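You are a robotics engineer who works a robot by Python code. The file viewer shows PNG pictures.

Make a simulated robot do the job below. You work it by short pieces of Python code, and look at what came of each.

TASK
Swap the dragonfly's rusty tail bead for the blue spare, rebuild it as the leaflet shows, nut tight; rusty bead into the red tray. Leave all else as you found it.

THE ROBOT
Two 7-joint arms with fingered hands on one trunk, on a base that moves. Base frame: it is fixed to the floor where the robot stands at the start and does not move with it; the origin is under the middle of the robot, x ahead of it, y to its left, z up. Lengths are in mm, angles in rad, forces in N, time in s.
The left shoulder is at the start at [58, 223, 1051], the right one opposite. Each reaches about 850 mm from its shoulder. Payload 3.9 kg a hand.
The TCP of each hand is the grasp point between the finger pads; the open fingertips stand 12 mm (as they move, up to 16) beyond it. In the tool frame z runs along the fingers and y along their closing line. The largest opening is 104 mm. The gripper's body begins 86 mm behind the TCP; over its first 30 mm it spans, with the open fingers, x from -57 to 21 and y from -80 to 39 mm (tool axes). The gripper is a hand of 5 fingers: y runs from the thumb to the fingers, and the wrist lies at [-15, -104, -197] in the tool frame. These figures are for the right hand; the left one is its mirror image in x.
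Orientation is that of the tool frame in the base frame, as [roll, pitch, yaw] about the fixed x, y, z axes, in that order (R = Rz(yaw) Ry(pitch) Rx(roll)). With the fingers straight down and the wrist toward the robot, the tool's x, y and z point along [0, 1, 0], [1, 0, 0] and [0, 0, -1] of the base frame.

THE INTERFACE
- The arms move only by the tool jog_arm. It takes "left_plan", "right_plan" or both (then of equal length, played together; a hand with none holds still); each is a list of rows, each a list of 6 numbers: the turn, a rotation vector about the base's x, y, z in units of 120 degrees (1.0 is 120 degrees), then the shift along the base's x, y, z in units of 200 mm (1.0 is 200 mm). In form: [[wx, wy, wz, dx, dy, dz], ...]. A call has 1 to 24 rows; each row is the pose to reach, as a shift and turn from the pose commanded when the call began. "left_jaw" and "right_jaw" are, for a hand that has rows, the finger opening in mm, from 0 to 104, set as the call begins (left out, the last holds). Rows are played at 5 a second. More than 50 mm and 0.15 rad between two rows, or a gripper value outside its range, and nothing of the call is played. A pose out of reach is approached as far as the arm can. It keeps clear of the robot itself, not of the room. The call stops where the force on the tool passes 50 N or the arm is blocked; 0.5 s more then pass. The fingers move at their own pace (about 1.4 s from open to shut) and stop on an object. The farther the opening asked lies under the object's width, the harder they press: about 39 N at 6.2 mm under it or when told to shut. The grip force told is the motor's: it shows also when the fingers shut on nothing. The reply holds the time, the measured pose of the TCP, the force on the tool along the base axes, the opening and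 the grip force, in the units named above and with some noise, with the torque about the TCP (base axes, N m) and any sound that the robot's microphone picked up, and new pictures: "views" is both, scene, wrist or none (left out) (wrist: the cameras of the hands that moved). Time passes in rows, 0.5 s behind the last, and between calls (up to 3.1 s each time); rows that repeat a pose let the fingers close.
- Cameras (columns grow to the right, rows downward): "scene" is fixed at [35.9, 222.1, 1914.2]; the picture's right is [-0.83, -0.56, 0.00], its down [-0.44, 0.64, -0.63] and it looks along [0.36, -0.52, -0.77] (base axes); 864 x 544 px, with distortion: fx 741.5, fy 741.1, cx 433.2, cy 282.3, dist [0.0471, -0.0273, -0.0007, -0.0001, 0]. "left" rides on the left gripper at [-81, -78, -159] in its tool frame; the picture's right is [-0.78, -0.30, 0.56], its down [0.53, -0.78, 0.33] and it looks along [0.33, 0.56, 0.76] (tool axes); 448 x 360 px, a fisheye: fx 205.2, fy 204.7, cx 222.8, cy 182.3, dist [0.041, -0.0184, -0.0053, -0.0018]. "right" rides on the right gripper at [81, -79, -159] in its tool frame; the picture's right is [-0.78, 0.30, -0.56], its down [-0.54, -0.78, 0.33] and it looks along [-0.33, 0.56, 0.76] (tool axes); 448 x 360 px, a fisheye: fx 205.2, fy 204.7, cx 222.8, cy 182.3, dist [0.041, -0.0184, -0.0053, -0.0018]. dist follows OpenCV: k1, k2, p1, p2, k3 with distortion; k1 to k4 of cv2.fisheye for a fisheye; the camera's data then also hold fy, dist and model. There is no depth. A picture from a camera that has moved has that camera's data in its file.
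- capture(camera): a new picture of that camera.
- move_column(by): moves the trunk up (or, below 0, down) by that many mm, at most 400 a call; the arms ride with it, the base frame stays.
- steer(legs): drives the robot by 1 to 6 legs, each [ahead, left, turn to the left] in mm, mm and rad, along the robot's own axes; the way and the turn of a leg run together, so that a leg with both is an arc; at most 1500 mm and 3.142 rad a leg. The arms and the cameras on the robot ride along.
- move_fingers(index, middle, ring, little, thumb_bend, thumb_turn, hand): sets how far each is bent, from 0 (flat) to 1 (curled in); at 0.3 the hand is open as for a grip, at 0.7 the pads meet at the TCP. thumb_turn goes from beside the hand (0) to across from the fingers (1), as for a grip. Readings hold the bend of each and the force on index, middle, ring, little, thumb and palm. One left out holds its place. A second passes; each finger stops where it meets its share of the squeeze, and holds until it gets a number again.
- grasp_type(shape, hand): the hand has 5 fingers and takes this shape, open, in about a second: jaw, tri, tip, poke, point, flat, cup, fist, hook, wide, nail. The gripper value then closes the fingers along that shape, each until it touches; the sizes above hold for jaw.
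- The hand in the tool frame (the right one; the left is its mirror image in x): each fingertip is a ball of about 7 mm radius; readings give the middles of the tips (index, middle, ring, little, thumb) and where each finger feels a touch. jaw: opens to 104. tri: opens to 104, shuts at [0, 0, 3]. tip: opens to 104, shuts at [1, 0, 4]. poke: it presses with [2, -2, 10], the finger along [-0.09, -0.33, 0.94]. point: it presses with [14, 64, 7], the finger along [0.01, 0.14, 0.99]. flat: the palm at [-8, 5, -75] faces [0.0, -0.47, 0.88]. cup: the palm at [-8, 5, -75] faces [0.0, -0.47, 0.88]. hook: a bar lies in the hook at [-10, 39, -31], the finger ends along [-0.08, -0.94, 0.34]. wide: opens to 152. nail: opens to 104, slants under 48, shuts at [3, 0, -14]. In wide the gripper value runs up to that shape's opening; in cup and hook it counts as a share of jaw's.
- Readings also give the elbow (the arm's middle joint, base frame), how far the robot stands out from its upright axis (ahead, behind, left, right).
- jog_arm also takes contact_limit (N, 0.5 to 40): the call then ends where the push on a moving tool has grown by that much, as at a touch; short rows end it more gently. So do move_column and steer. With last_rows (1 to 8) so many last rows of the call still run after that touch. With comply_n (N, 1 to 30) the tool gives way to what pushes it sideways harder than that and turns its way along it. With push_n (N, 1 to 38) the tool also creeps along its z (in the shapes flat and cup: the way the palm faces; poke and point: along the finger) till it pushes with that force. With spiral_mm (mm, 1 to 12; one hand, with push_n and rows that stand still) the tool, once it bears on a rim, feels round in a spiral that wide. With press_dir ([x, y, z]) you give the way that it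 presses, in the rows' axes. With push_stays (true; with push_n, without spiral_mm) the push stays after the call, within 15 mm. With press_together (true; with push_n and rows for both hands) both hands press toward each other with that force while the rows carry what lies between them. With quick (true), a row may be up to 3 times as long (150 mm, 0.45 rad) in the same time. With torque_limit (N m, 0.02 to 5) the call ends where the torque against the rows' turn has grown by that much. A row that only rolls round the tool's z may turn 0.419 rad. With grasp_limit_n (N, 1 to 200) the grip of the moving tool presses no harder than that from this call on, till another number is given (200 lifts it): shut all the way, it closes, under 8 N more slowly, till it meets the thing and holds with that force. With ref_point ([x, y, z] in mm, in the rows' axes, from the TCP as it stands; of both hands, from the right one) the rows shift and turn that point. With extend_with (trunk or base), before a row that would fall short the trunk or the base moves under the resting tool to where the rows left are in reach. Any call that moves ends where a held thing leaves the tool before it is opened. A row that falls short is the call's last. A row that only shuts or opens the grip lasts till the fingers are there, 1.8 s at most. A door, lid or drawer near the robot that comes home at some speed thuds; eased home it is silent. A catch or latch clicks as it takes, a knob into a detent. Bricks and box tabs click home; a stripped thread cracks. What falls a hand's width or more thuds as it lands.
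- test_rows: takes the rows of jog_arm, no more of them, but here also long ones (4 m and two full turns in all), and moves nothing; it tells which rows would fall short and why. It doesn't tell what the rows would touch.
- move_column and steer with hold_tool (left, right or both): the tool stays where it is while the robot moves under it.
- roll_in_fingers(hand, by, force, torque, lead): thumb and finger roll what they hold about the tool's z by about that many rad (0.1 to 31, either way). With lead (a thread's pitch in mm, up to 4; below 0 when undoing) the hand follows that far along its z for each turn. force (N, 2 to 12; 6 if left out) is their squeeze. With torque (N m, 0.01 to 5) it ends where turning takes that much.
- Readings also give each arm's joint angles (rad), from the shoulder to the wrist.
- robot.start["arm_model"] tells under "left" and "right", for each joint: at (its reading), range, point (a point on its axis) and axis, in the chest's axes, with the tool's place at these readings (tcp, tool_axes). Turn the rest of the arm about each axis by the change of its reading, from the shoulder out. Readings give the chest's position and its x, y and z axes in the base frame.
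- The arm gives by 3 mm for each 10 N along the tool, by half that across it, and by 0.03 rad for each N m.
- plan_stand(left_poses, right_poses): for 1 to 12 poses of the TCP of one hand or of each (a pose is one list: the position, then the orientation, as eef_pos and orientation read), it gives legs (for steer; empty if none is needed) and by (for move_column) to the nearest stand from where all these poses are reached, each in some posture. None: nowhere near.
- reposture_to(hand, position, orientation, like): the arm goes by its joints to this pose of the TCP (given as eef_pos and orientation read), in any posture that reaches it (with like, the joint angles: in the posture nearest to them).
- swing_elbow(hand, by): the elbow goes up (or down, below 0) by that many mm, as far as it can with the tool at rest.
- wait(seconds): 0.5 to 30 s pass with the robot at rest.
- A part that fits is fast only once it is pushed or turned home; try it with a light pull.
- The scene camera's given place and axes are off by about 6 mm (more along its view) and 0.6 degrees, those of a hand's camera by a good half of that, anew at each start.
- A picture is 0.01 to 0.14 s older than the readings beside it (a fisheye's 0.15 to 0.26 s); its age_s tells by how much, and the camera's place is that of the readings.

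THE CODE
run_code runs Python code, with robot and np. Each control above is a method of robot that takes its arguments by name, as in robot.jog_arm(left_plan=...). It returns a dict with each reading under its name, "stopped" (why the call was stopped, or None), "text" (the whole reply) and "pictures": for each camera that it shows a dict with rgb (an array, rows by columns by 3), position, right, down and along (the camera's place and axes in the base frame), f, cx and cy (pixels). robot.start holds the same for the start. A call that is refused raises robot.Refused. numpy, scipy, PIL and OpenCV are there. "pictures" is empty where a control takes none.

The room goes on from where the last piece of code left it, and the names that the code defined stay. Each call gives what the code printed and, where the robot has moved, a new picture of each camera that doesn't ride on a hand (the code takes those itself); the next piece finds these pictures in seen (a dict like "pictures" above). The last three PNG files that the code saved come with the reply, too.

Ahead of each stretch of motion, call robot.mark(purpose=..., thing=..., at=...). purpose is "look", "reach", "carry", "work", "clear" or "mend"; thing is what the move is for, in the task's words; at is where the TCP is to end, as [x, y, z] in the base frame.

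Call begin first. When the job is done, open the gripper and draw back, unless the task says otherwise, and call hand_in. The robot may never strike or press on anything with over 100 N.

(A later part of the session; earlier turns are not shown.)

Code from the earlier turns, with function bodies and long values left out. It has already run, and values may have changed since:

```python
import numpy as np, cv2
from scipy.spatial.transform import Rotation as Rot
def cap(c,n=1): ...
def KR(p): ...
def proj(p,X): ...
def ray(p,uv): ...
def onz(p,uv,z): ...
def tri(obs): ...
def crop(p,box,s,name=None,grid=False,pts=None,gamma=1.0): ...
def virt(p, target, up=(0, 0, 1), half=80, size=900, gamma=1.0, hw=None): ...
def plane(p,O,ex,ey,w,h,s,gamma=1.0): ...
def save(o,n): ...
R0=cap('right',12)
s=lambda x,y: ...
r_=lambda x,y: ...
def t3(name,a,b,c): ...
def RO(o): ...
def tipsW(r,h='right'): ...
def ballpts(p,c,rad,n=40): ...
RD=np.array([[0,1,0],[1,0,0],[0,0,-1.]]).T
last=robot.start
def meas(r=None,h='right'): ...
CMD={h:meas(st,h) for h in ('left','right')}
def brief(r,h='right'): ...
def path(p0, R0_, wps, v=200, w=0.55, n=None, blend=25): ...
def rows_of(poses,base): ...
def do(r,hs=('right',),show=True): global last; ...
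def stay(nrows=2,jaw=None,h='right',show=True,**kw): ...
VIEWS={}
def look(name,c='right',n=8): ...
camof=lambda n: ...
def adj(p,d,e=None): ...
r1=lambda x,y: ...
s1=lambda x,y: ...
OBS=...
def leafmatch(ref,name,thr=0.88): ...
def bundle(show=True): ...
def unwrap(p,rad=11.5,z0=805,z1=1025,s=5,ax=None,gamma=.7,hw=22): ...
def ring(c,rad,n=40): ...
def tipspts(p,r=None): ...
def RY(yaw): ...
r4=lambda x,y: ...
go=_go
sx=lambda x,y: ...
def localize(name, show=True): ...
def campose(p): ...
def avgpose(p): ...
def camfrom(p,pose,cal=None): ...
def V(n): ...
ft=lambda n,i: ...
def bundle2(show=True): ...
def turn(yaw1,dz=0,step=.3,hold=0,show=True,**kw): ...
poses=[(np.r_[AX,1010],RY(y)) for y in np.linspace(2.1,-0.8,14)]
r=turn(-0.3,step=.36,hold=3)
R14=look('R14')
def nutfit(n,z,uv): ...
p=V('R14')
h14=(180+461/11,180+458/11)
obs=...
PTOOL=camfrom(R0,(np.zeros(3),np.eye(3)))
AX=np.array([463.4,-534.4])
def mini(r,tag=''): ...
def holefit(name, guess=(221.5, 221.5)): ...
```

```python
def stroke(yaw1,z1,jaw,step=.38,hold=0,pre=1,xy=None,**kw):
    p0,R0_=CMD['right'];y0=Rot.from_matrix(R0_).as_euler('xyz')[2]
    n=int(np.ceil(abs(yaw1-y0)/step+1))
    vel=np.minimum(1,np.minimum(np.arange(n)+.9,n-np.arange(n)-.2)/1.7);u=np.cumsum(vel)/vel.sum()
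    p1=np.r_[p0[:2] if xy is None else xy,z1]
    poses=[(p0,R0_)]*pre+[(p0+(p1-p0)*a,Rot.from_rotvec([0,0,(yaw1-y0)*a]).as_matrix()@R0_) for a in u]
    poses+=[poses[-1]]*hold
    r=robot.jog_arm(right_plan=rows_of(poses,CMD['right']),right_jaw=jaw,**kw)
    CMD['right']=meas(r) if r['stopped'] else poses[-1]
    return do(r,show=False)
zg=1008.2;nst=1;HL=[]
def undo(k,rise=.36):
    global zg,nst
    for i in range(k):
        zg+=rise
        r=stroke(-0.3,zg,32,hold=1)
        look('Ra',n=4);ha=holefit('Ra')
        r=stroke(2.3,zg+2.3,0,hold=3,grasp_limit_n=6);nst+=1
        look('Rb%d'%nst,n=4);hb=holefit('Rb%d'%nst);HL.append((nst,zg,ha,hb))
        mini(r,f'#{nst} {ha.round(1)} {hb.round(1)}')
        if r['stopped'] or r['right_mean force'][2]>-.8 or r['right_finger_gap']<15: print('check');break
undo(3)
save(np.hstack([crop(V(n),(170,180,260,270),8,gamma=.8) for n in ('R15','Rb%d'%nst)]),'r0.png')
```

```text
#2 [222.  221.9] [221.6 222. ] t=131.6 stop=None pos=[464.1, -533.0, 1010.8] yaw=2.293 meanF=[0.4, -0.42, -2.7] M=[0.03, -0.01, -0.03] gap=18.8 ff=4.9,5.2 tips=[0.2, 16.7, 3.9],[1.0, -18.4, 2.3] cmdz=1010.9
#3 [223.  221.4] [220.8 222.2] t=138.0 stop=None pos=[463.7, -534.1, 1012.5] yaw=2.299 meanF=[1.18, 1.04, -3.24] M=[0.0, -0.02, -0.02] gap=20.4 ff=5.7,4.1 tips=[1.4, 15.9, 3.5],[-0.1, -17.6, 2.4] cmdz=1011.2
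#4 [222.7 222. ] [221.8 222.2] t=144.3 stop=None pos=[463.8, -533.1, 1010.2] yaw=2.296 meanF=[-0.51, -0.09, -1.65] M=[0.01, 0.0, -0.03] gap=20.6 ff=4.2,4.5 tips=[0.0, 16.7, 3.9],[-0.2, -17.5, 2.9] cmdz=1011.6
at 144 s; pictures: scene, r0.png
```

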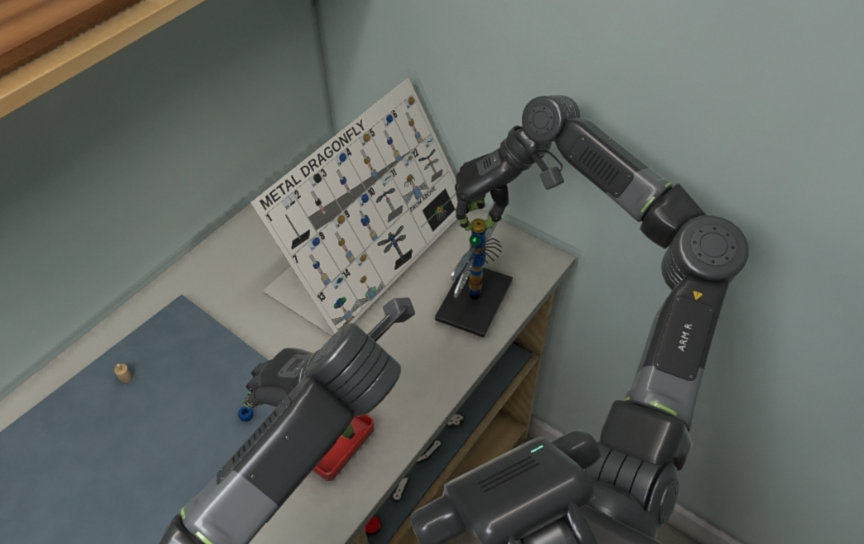

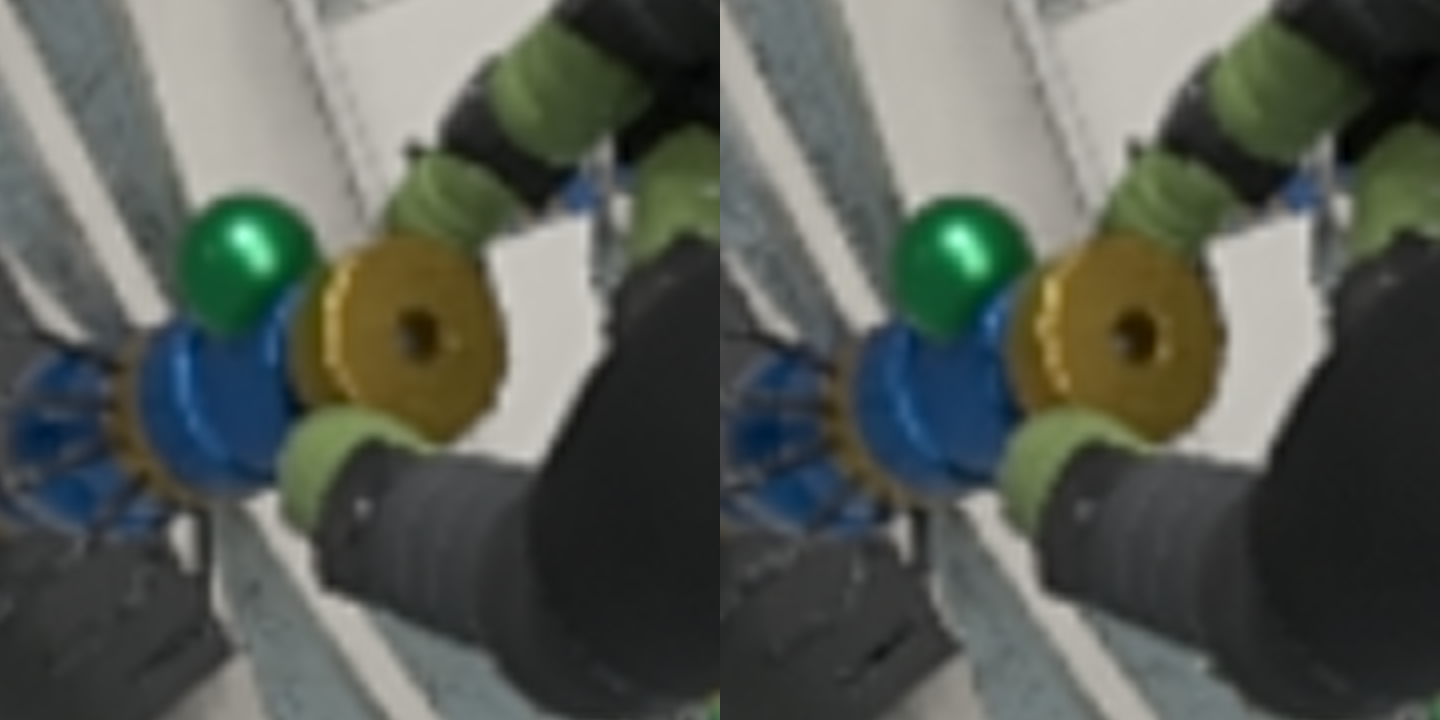

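```python
undo(5,rise=.34)
save(np.hstack([crop(V(n),(170,180,260,270),8,gamma=.8) for n in ('R15','Rb%d'%nst)]),'r0.png')
```

```text
#5 [222.3 222.5] [221.  222.2] t=150.8 stop=None pos=[464.7, -534.8, 1011.7] yaw=2.294 meanF=[1.37, 0.36, -2.6] M=[-0.01, 0.0, -0.02] gap=21.4 ff=5.1,4.4 tips=[1.1, 15.8, 3.6],[-0.4, -17.7, 2.3] cmdz=1011.9
#6 [222.2 221.4] [221.6 221.9] t=157.2 stop=None pos=[464.0, -534.2, 1013.0] yaw=2.291 meanF=[0.22, 0.14, -2.29] M=[-0.04, 0.01, -0.03] gap=22.6 ff=4.2,4.2 tips=[-0.5, 17.0, 3.5],[0.1, -18.0, 2.1] cmdz=1012.3
#7 [221.9 221.3] [222.  221.6] t=163.7 stop=None pos=[462.6, -533.9, 1011.6] yaw=2.295 meanF=[-1.71, -0.44, -2.0] M=[0.04, 0.04, 0.0] gap=17.1 ff=4.5,6.1 tips=[-0.8, 18.1, 4.1],[0.2, -17.6, 3.0] cmdz=1012.6
#8 [222.9 222.6] [221.  222.3] t=170.2 stop=None pos=[464.6, -534.7, 1012.7] yaw=2.298 meanF=[0.53, 0.43, -3.5] M=[0.01, -0.01, -0.04] gap=21.3 ff=4.5,3.7 tips=[0.0, 15.5, 4.3],[1.6, -17.3, 3.5] cmdz=1012.9
#9 [222.6 221.9] [222. 222.] t=176.9 stop=None pos=[463.5, -534.1, 1012.5] yaw=2.297 meanF=[0.46, 0.13, -2.41] M=[0.02, -0.03, -0.02] gap=20.3 ff=4.4,4.4 tips=[1.1, 16.7, 3.8],[-0.2, -17.1, 2.5] cmdz=1013.3
at 177 s; pictures: scene, r0.png
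```

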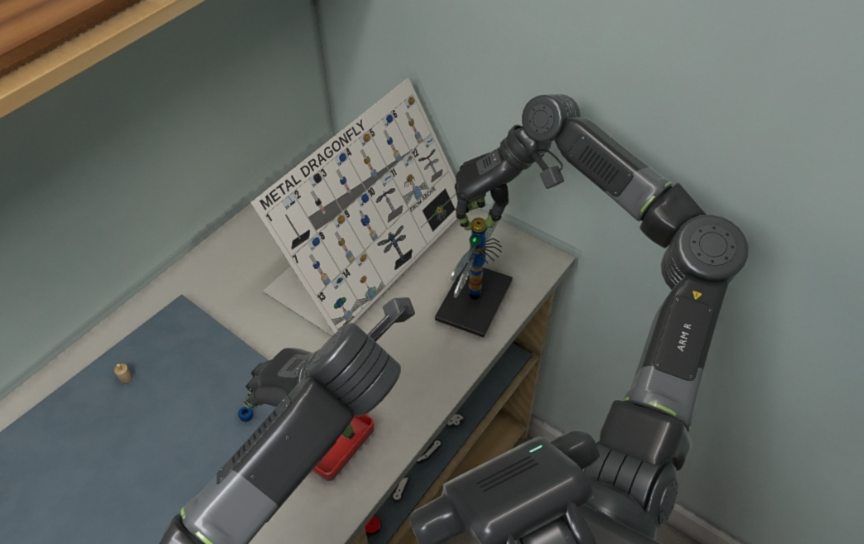

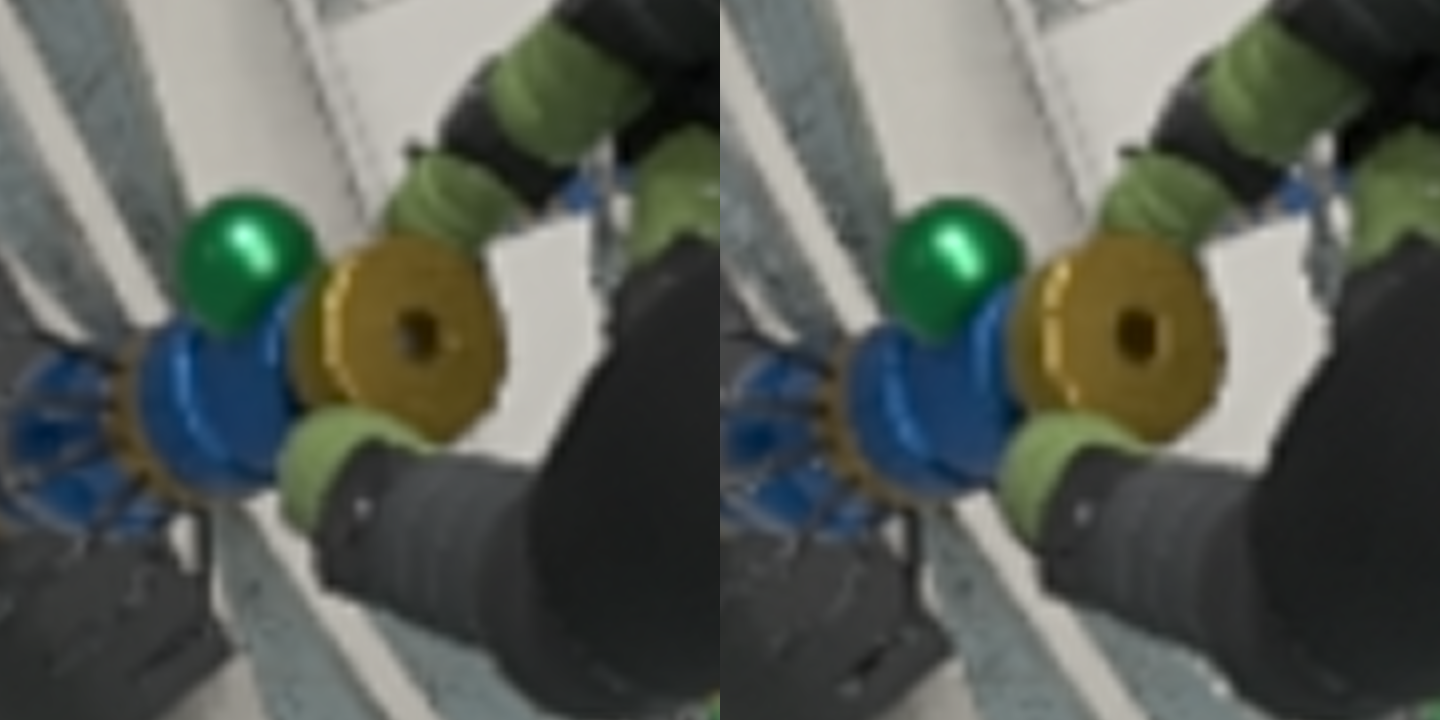

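```python
undo(6,rise=.33)
save(np.hstack([crop(V(n),(170,180,260,270),8,gamma=.8) for n in ('R15','Rb%d'%nst)]),'r0.png')
```

```text
#10 [223.4 222.4] [221.8 222.1] t=183.2 stop=None pos=[464.6, -533.7, 1014.0] yaw=2.299 meanF=[1.64, 0.86, -2.32] M=[-0.01, 0.0, 0.03] gap=19.0 ff=5.0,3.6 tips=[0.1, 16.3, 3.4],[-0.3, -18.5, 2.3] cmdz=1013.6
#11 [222.2 221.5] [222.8 222.4] t=189.7 stop=None pos=[462.9, -534.2, 1013.4] yaw=2.298 meanF=[-0.35, 0.19, -0.36] M=[0.0, 0.0, 0.01] gap=20.6 ff=5.0,4.5 tips=[0.0, 17.5, 3.2],[-0.2, -17.8, 3.7] cmdz=1013.9
check
at 190 s; pictures: scene, r0.png
```

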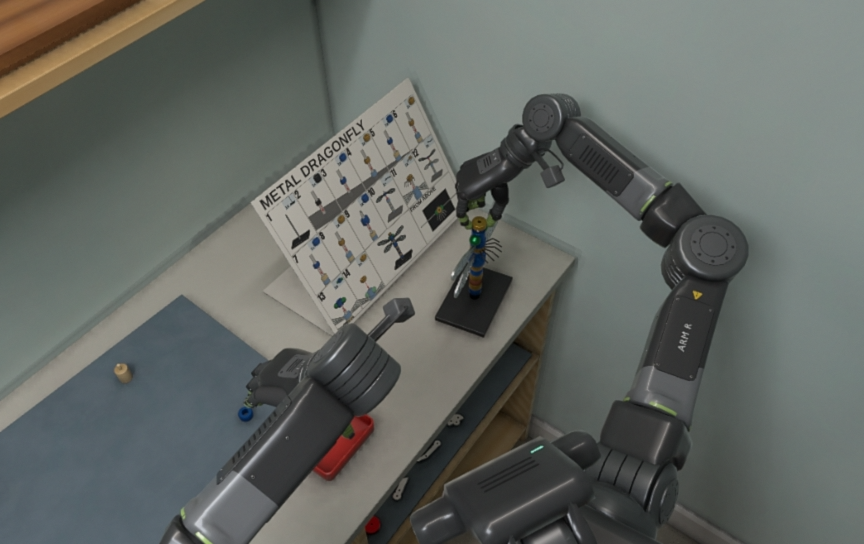

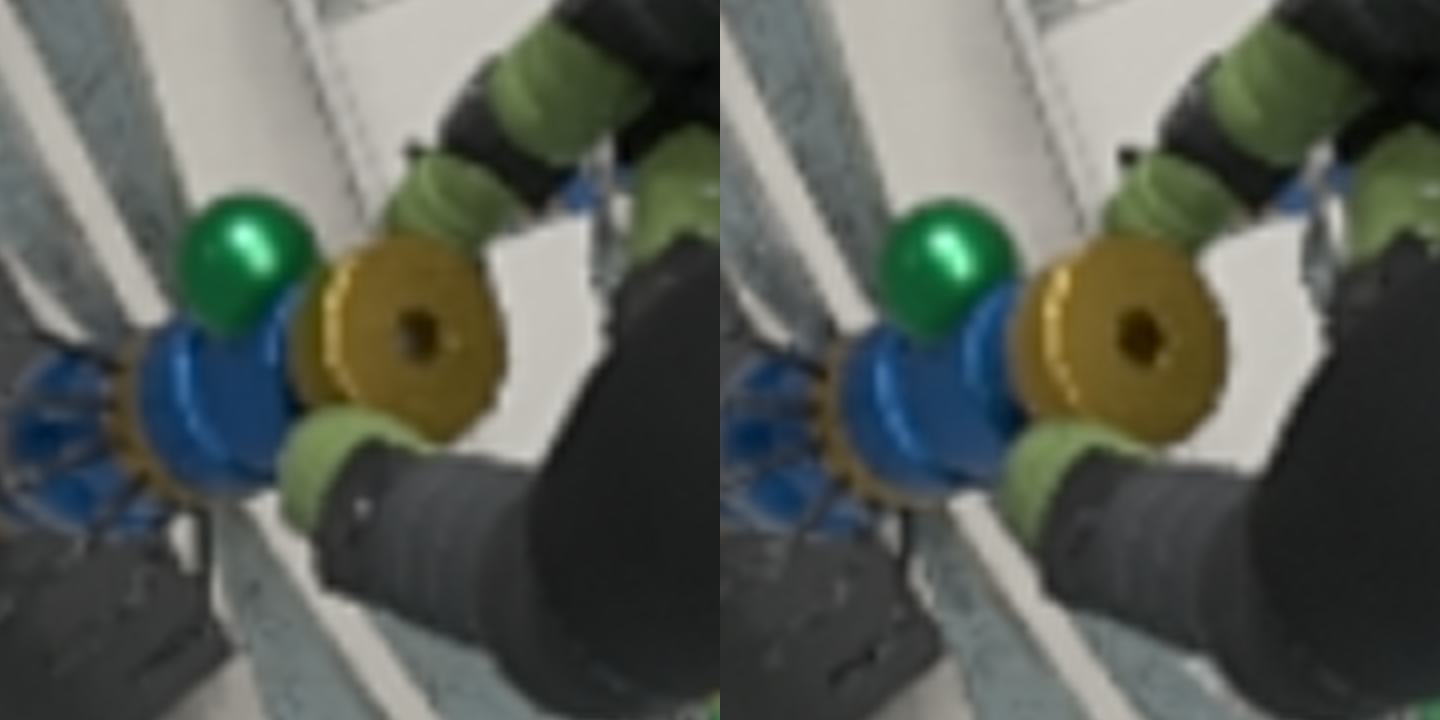

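```python
robot.mark(purpose='carry',thing='nut',at=[405,-280,811])
r=go([(np.r_[AX,1030],None)],v=30,contact_limit=3,hold=2)
print(r.get('right_mean force'))
look('R16')
crop(V('R16'),(160,180,260,270),9,'r0.png',gamma=.8)
def go2(wr,wl,n=None,v=200,w=.55,hold=0,blend=40,jaw=None,**kw):
    pr=path(*CMD['right'],wr,v,w,n,blend);pl=path(*CMD['left'],wl,v,w,len(pr),blend)
    pr+=[pr[-1]]*hold;pl+=[pl[-1]]*hold
    a=dict(right_plan=rows_of(pr,CMD['right']),left_plan=rows_of(pl,CMD['left']))
    if kw.pop('test',False): return robot.test_rows(**a)['text']
    if jaw is not None: a['right_jaw']=jaw
    r=robot.jog_arm(**a,**kw);CMD['right']=pr[-1];CMD['left']=pl[-1]
    return do(r,('right','left'))
CMD['left']=meas(last,'left')
wr=[((463,-534,1045),RY(2.25)),((440,-390,1045),RY(1.85)),((405,-280,930),RD),((405,-280,826),RD)]
wl=[((420,230,1100),None)]
print(go2(wr,wl,test=True))
```

```text
t=191.3 stop=None pos=[ 463.  -535.  1031.1] ori=[3.141, 0.0, 2.297] F=[-0.1, -0.2, -0.5] M=[-0.02, 0.04, 0.0] gap=20.3 grip=6.4 ff=[4.9, 0.0, 0.1, 0.1, 4.8, 0.1]
   tips [-0.2, 15.4, 3.6] [-0.1, -19.2, 2.9] cmd [ 463.4 -534.4 1030. ] q [-0.148, 1.911, 0.457, 1.192, 2.347, -1.405, -0.93]
   >> right joints allow a turn about the tool's z of: [3.491, -0.873]
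[0.37, -0.24, -0.63]
every row is in reach
left fingertips at the last pose, as now bent (base frame): [[477.0, 225.0, 1098.0], [478.0, 242.0, 1097.0], [479.0, 259.0, 1101.0], [476.0, 274.0, 1120.0], [360.0, 231.0, 1099.0]]
right fingertips at the last pose, as now bent (base frame): [[421.0, -280.0, 822.0], [402.0, -288.0, 884.0], [399.0, -305.0, 891.0], [398.0, -317.0, 896.0], [386.0, -280.0, 823.0]]
at 191 s; pictures: scene, r0.png
```

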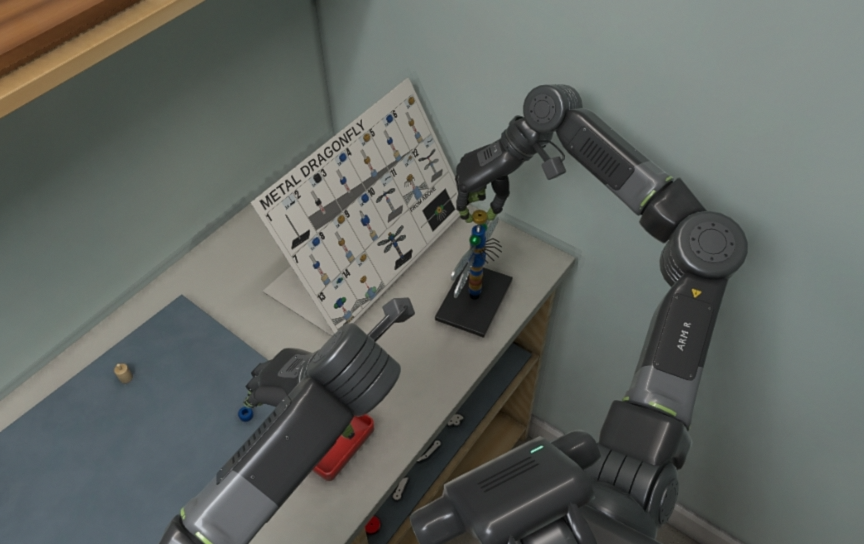

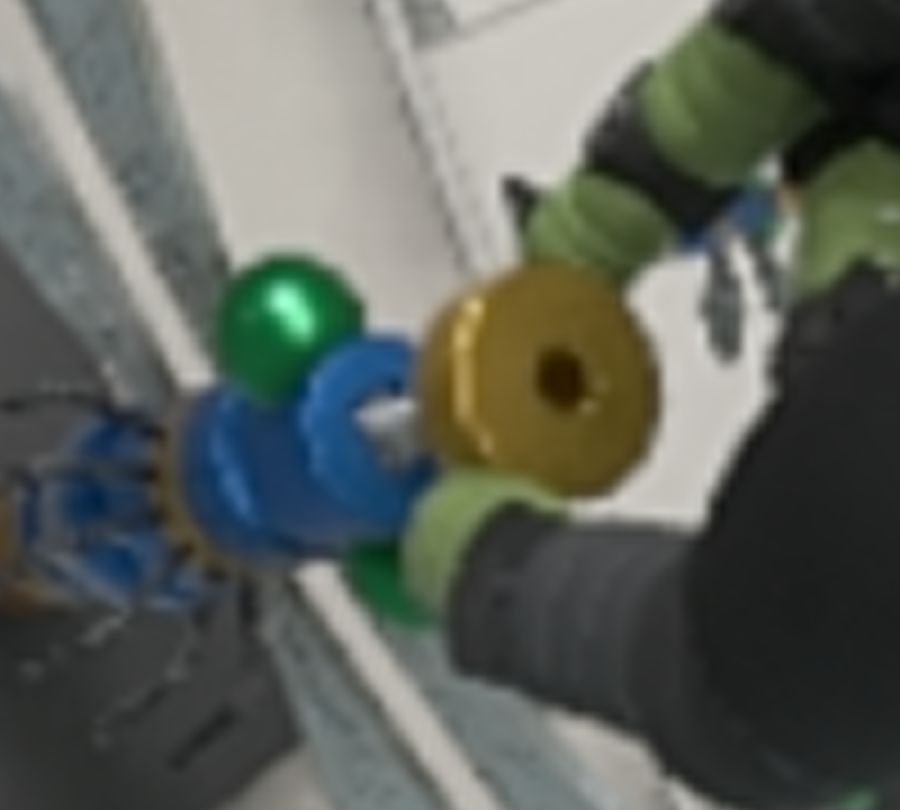

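```python
go2(wr,wl,v=190)
def down(z1,step=1.5,lim=2.0,show=True,**kw):
    p0,R0_=CMD['right'];n=min(24,int(np.ceil((p0[2]-z1)/step)))
    poses=[(p0+[0,0,(z1-p0[2])*(i+1)/n],R0_) for i in range(n)]
    r=robot.jog_arm(right_plan=rows_of(poses,CMD['right']),contact_limit=lim,**kw)
    if r['stopped']: CMD['right']=(np.r_[p0[:2],meas(r)[0][2]],R0_)
    else: CMD['right']=poses[-1]
    return do(r,show=show)
r=down(800,step=1.5)
print(r.get('right_touch'),r.get('right_mean force'))
look('R17');look('S17','scene')
crop(V('R17'),(160,180,260,270),9,'r0.png',gamma=.8)
```

```text
t=195.0 stop=None pos=[ 404.5 -280.1  828. ] ori=[3.139, 0.0, 1.566] F=[-0.3, 0.0, -0.5] M=[-0.03, -0.04, -0.01] gap=20.4 grip=6.2 ff=[4.9, 0.0, 0.0, 0.1, 4.9, 0.0]
   tips [-0.2, 15.4, 3.6] [-0.4, -18.6, 2.4] cmd [ 405. -280.  826.] q [-0.351, 2.025, 0.257, 2.449, 0.848, -0.874, 1.487]
   >> left joints allow a turn about the tool's z of: [0.698, -2.269]
   >> right joints allow a turn about the tool's z of: [1.745, -0.524]
t=195.0 stop=None pos=[ 420.1  231.  1099.6] ori=[-3.14, -0.003, 1.569] F=[-0.3, 0.3, 0.6] M=[-0.01, 0.0, 0.03] gap=103.6 grip=0.0 ff=[0.0, 0.0, 0.0, 0.1, 0.0, 0.1]
   tips [-6.0, 58.1, 3.9] [-0.5, -59.5, 2.9] cmd [ 420.  230. 1100.] q [2.292, 1.019, -1.304, 2.065, -1.524, 1.761, -2.1]
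   >> left joints allow a turn about the tool's z of: [0.698, -2.269]
   >> right joints allow a turn about the tool's z of: [1.745, -0.524]
t=198.0 stop=stopped in row 12 (right hand): the force on the tool changed by as much as was asked; the commanded pose now lies on the row's line, as far along as the tool got pos=[ 404.6 -280.4  812.6] ori=[3.139, 0.0, 1.566] F=[-1.2, -0.2, 0.5] M=[-0.03, -0.05, -0.05] gap=18.4 grip=5.4 ff=[6.5, 0.0, 0.1, 0.0, 4.9, 0.0]
   tips [-0.2, 15.4, 3.6] [0.4, -19.4, 2.6] cmd [ 405.  -280.   812.6] q [-0.429, 2.021, 0.278, 2.442, 0.773, -0.876, 1.532]
   >> right joints allow a turn about the tool's z of: [1.745, -6.283]
   >> stopped in row 12 (right hand): the force on the tool changed by as much as was asked; the commanded pose now lies on the row's line, as far along as the tool got
[[-0.4, 12.7, 6.3], None, None, None, [1.0, -12.9, 3.4]] None
at 198 s; pictures: scene, r0.png
```

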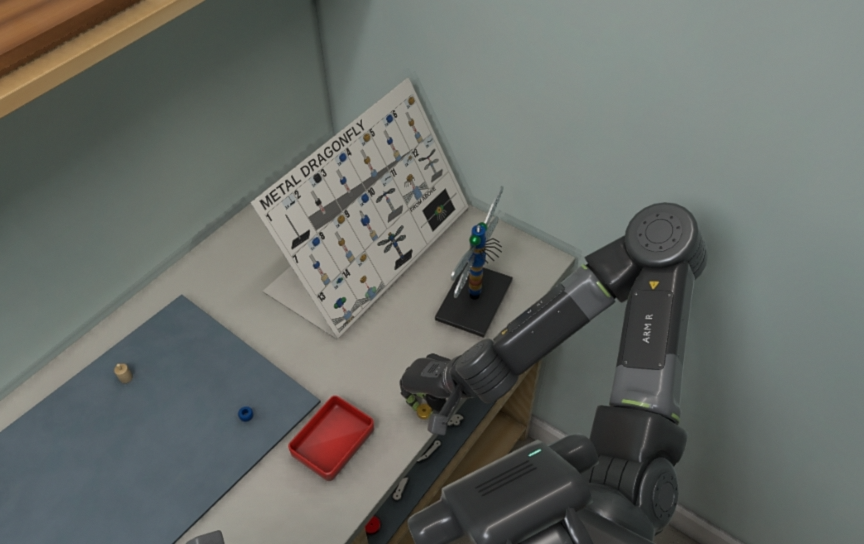

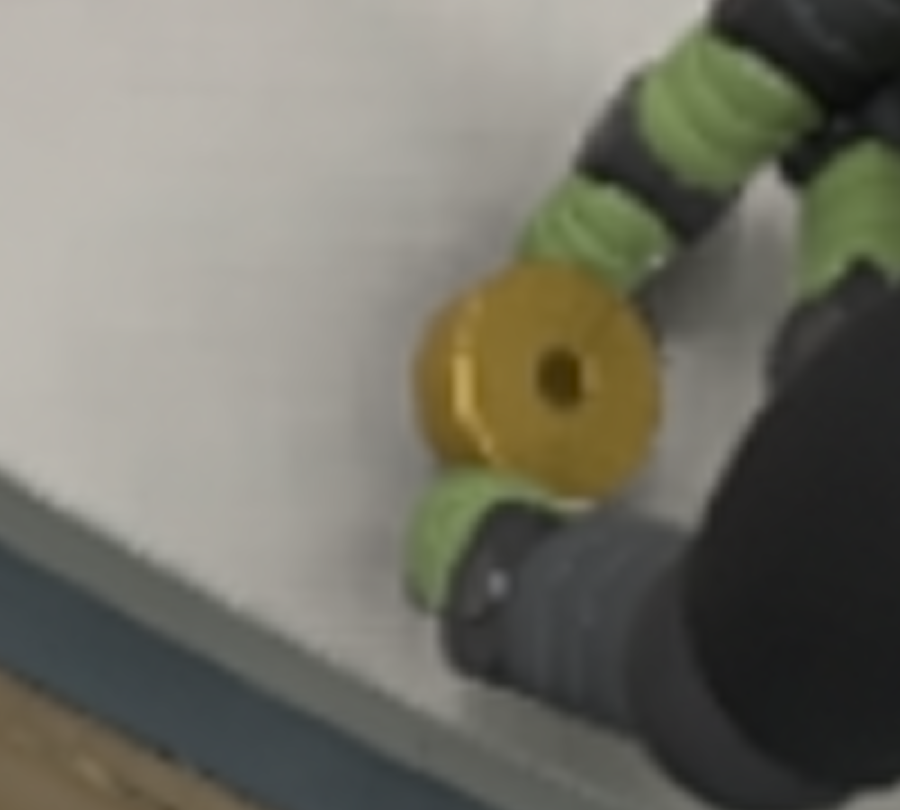

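```python
ZT=801.8
def go(wps,jaw=None,h='right',v=200,w=0.55,n=None,hold=0,blend=25,test=False,show=True,pre=0,**kw):
    base=CMD[h]
    poses=[base]*pre+path(base[0],base[1],wps,v,w,n,blend)
    poses+= [poses[-1]]*hold
    a={h+'_plan':rows_of(poses,base)}
    if test: return robot.test_rows(**a)['text']
    if jaw is not None: a[h+'_jaw']=jaw
    r=robot.jog_arm(**a,**kw)
    if r['stopped'] or 'push_n' in kw or 'comply_n' in kw: CMD[h]=(meas(r,h)[0],poses[-1][1])
    else: CMD[h]=poses[-1]
    return do(r,(h,),show)
YM=np.pi/2+np.radians(9.8)      # pinch across the wings
robot.mark(purpose='clear',thing='nut',at=[405,-280,840])
go([((405,-280,813.5),None)],jaw=36,n=2,hold=1,show=False)
look('R18');NUT=onz(V('R18'),holefit('R18'),ZT+10);print('nut lies at',NUT)
crop(V('R18'),(160,180,260,270),7,'r0.png',gamma=.8)
robot.mark(purpose='reach',thing='head',at=[463,-534,990])
go([((405,-280,920),None),((440,-385,1040),RY(1.68)),(np.r_[AX,1042],RY(YM)),(np.r_[AX,1030],RY(YM))],jaw=40,v=200,blend=50,hold=2)
p=look('R19');p=V('R19')
crop(p,(150,180,260,270),10,'r1.png',gamma=.8,pts=np.vstack([tipspts(p),proj(p,ring(np.r_[AX,999.3],12)),proj(p,[np.r_[AX,1006]])]))
```

```text
nut lies at [ 403.92050933 -280.94645587  811.8       ]
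t=203.6 stop=None pos=[ 463.2 -534.9 1028.7] ori=[3.137, 0.001, 1.73] F=[-0.3, 0.0, 0.3] M=[0.01, 0.0, 0.03] gap=39.3 grip=0.0 ff=[0.0, 0.0, 0.1, 0.0, 0.1, 0.0]
   tips [-0.4, 27.7, 3.6] [-0.4, -28.3, 2.5] cmd [ 463.4 -534.4 1030. ] q [0.234, 1.836, 0.201, 1.492, 1.943, -1.21, -0.192]
   >> right joints allow a turn about the tool's z of: [2.793, -1.396]
at 204 s; pictures: scene, r0.png, r1.png
```

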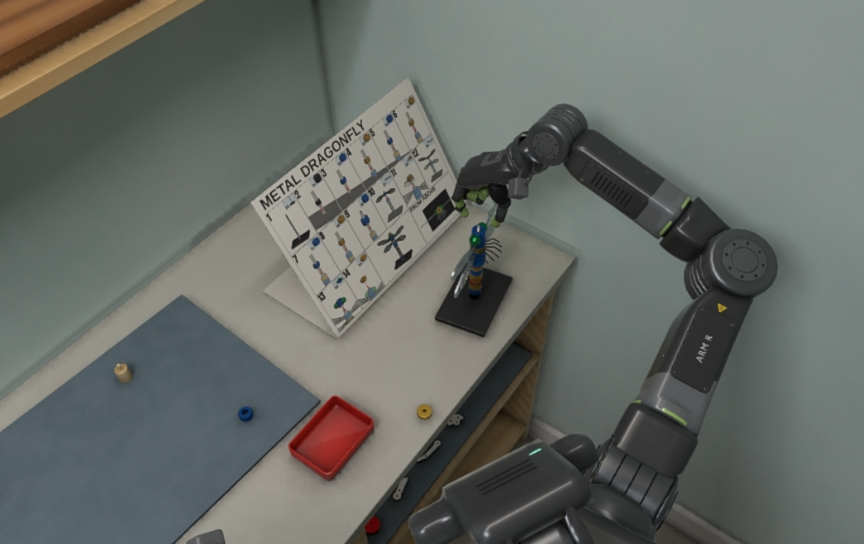

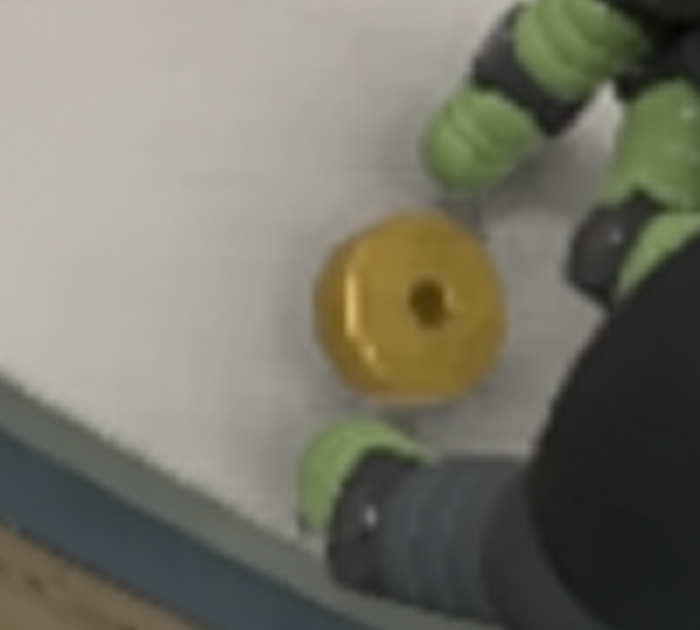

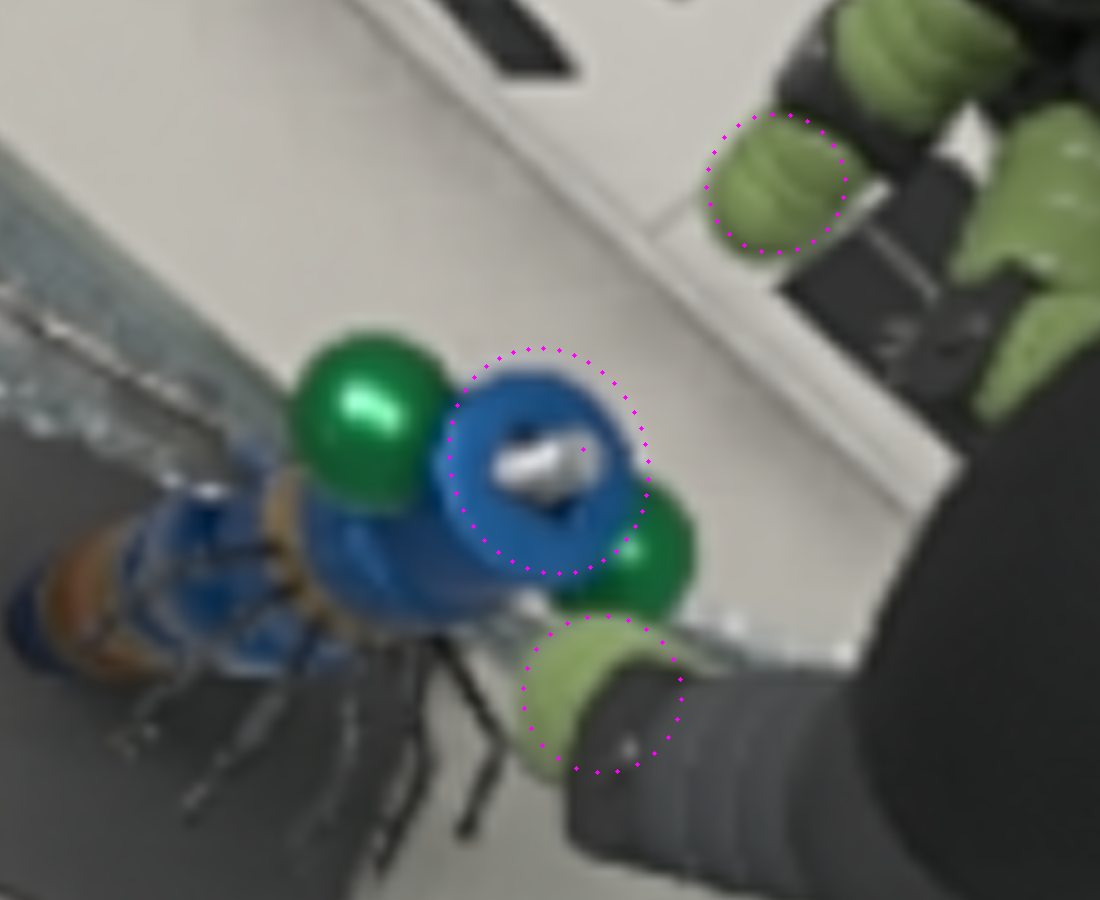

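```python
p=look('R19',n=16);p=V('R19')
def topview(p,c,z,half=20,s=20,gamma=.7):
    return plane(p,(c[0]+half,c[1]+half,z),(0,-1,0),(-1,0,0),2*half,2*half,s,gamma)
look('S19','scene',16)
save(np.hstack([topview(p,AX,999.3),topview(V('R16'),AX,999.3)]),'r0.png')
b=onz(V('S19'),(245.2,413.7),ZT+3+8);print(b)
save(np.hstack([topview(V('S19'),AX,999.3),topview(V('S19'),b,ZT+3+14)]),'s.png')
```

```text
[ 650.39353102 -108.39013268  812.8       ]
at 204 s; pictures: r0.png, s.png
```

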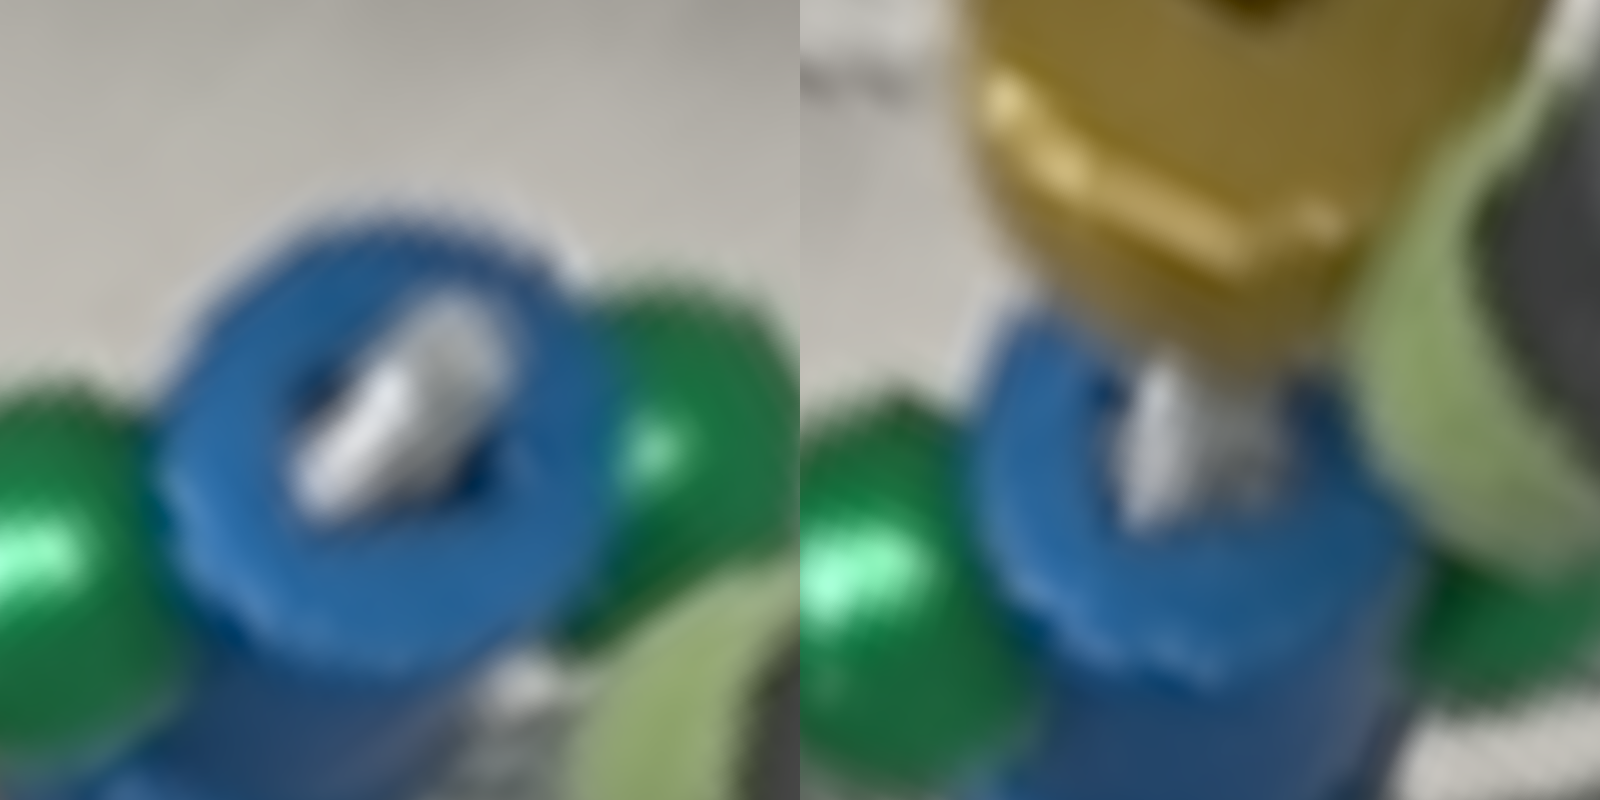

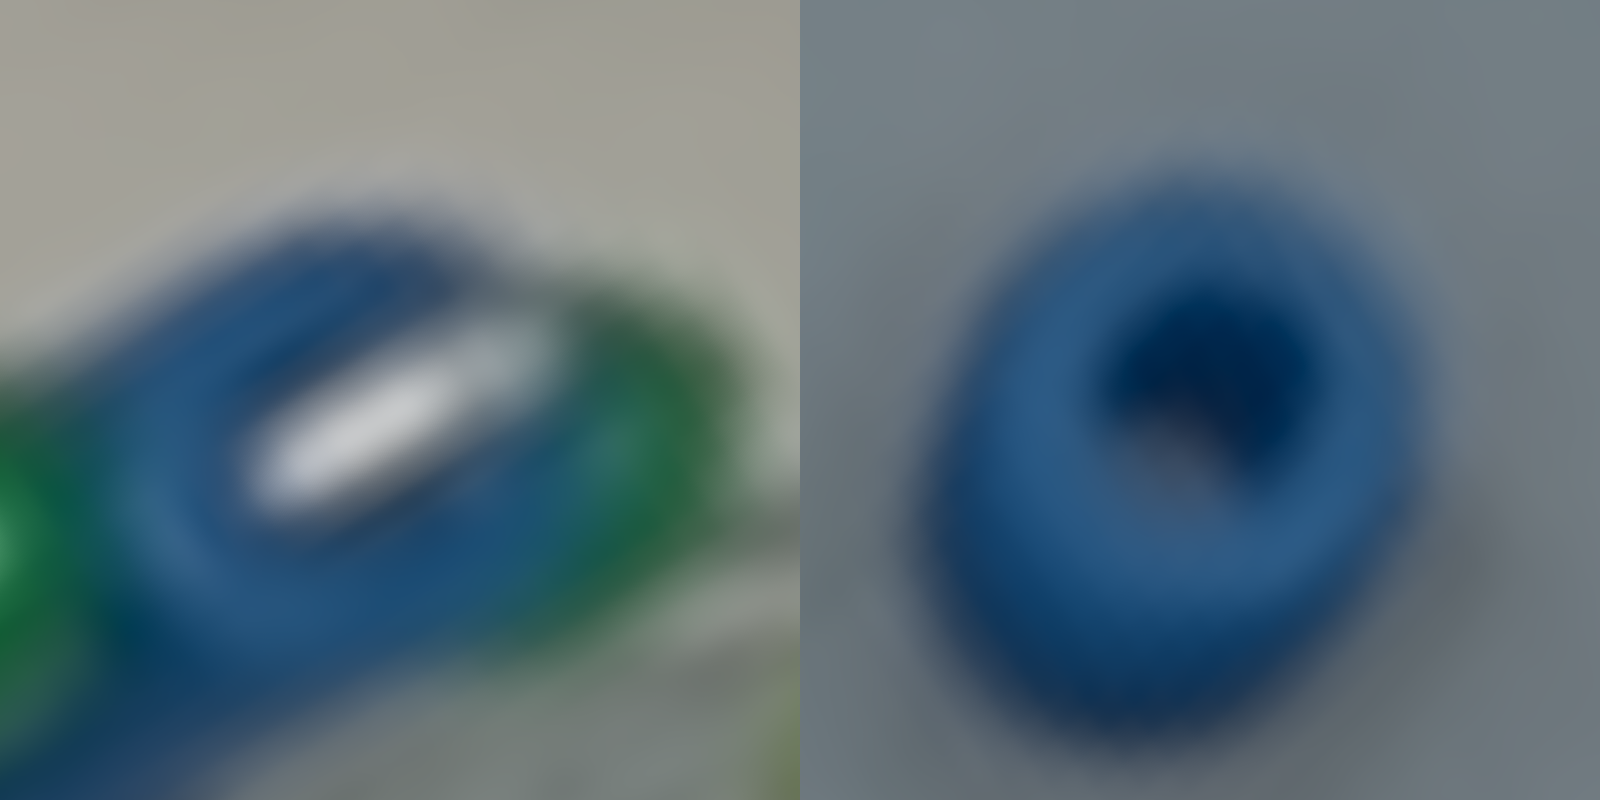

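```python
CMD['right']=(CMD['right'][0]+np.array([-.2,-.3,-.5]),Rot.from_rotvec([0,0,-.006]).as_matrix()@CMD['right'][1])
robot.mark(purpose='reach',thing='head',at=[463,-534,991])
go([(np.r_[AX,991],RY(YM))],jaw=36,v=70,show=False)
r=stay(3,jaw=0,grasp_limit_n=7,show=False);mini(r,'grip');print(r.get('right_touch'))
look('R20');GRIP={'head':dict(z=CMD['right'][0][2],meas=meas()[0])}
robot.mark(purpose='carry',thing='head',at=[404,-281,829])
r=go([(np.r_[AX,1032],None)],v=60,hold=2,show=False);mini(r,'lifted')
look('R21');look('S21','scene')
save(np.hstack([crop(V(n),(150,170,260,270),7,gamma=.75) for n in ('R20','R21')]),'r0.png')
crop(V('S21'),(440,180,520,290),9,'s.png',gamma=.75)
```

```text
grip t=207.1 stop=None pos=[464.0, -532.8, 990.8] yaw=1.742 meanF=[0.99, 0.66, 0.19] M=[0.01, -0.05, 0.0] gap=16.2 ff=7.8,6.1 tips=[0.3, 15.2, 4.9],[0.1, -18.5, 3.7] cmdz=991.0
[[-0.9, 11.1, 4.8], None, None, None, [0.0, -12.9, 3.4]]
lifted t=208.6 stop=None pos=[463.2, -533.4, 1031.8] yaw=1.742 meanF=[-0.15, -0.12, -0.53] M=[0.03, -0.01, -0.01] gap=15.8 ff=6.7,6.6 tips=[0.3, 15.2, 4.9],[0.1, -18.5, 3.7] cmdz=1032.0
at 209 s; pictures: scene, r0.png, s.png
```

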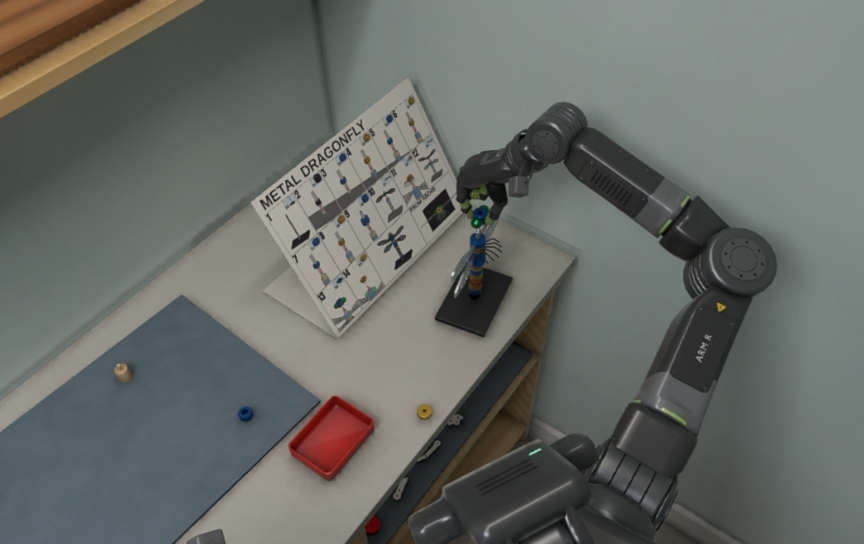

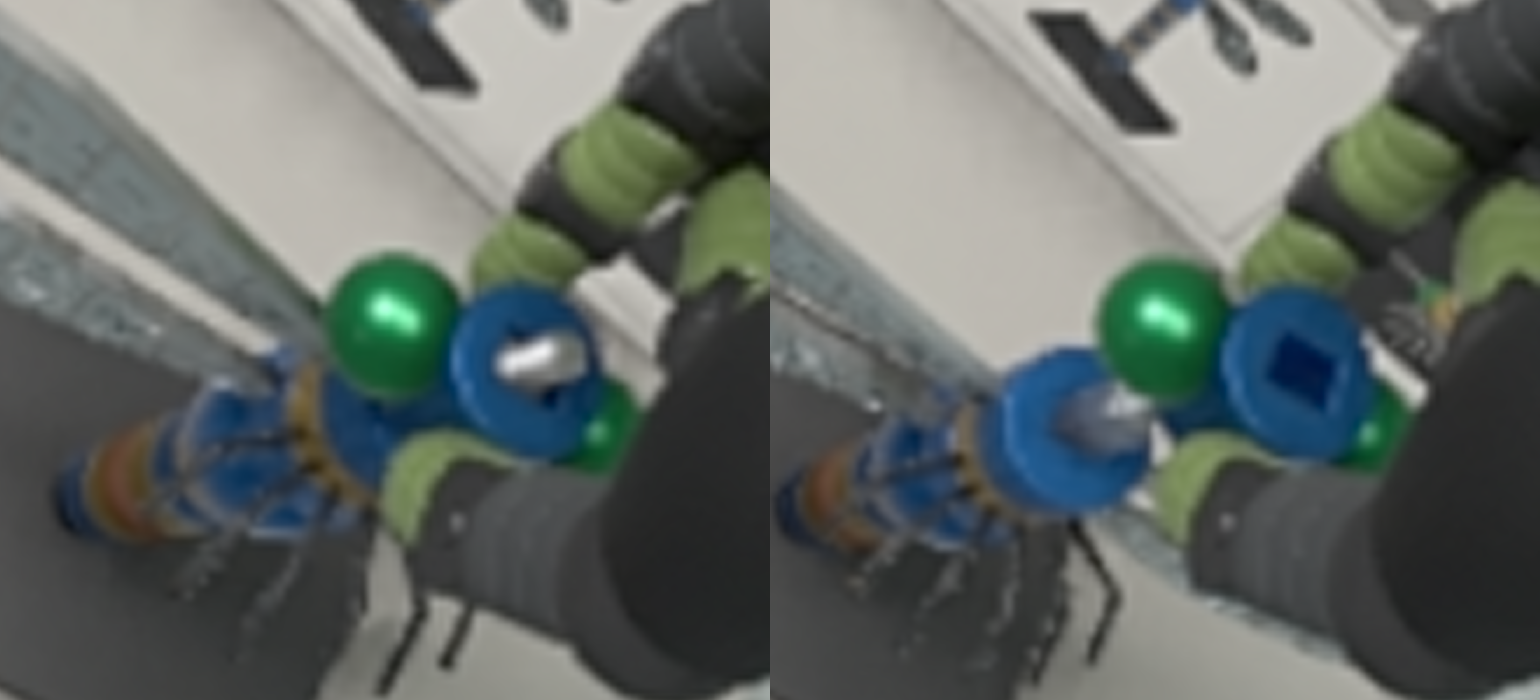

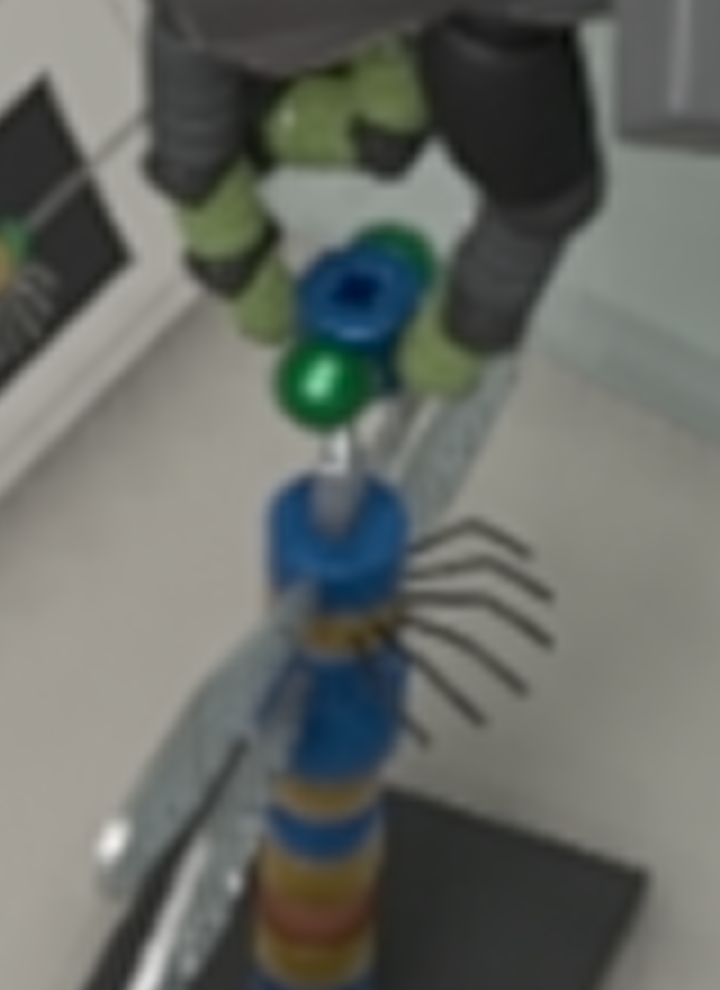

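```python
NUT=onz(V('R18'),holefit('R18'),ZT+12);print(NUT)
HP=np.array([403.7,-281.3])
wr=[(np.r_[AX,1045],RY(1.70)),((440,-385,1045),RY(1.25)),(np.r_[HP,930],RY(.7)),(np.r_[HP,846],RY(.6))]
print(go(wr,test=True))
go(wr,v=200,blend=50,hold=2)
look('R22');p=V('R22')
crop(p,(150,170,260,270),9,'r0.png',gamma=.75,pts=proj(p,ring(NUT,12.5)))
```

```text
[ 402.95996358 -279.88322339  813.8       ]
every row is in reach
right fingertips at the last pose, as now bent (base frame): [[412.0, -293.0, 841.0], [396.0, -284.0, 905.0], [380.0, -291.0, 911.0], [370.0, -298.0, 916.0], [393.0, -266.0, 843.0]]
t=212.4 stop=None pos=[ 403.7 -281.9  846.4] ori=[-3.14, 0.007, 0.604] F=[0.1, 0.5, -0.4] M=[0.0, 0.0, 0.0] gap=15.7 grip=7.1 ff=[6.7, 0.1, 0.1, 0.1, 6.5, 0.0]
   tips [0.3, 15.2, 4.9] [0.1, -18.5, 3.7] cmd [ 403.7 -281.3  846. ] q [-0.667, 2.353, 0.682, 2.367, 1.257, -1.478, 2.426]
   >> right joints allow a turn about the tool's z of: [0.873, -5.061]
at 212 s; pictures: scene, r0.png
```

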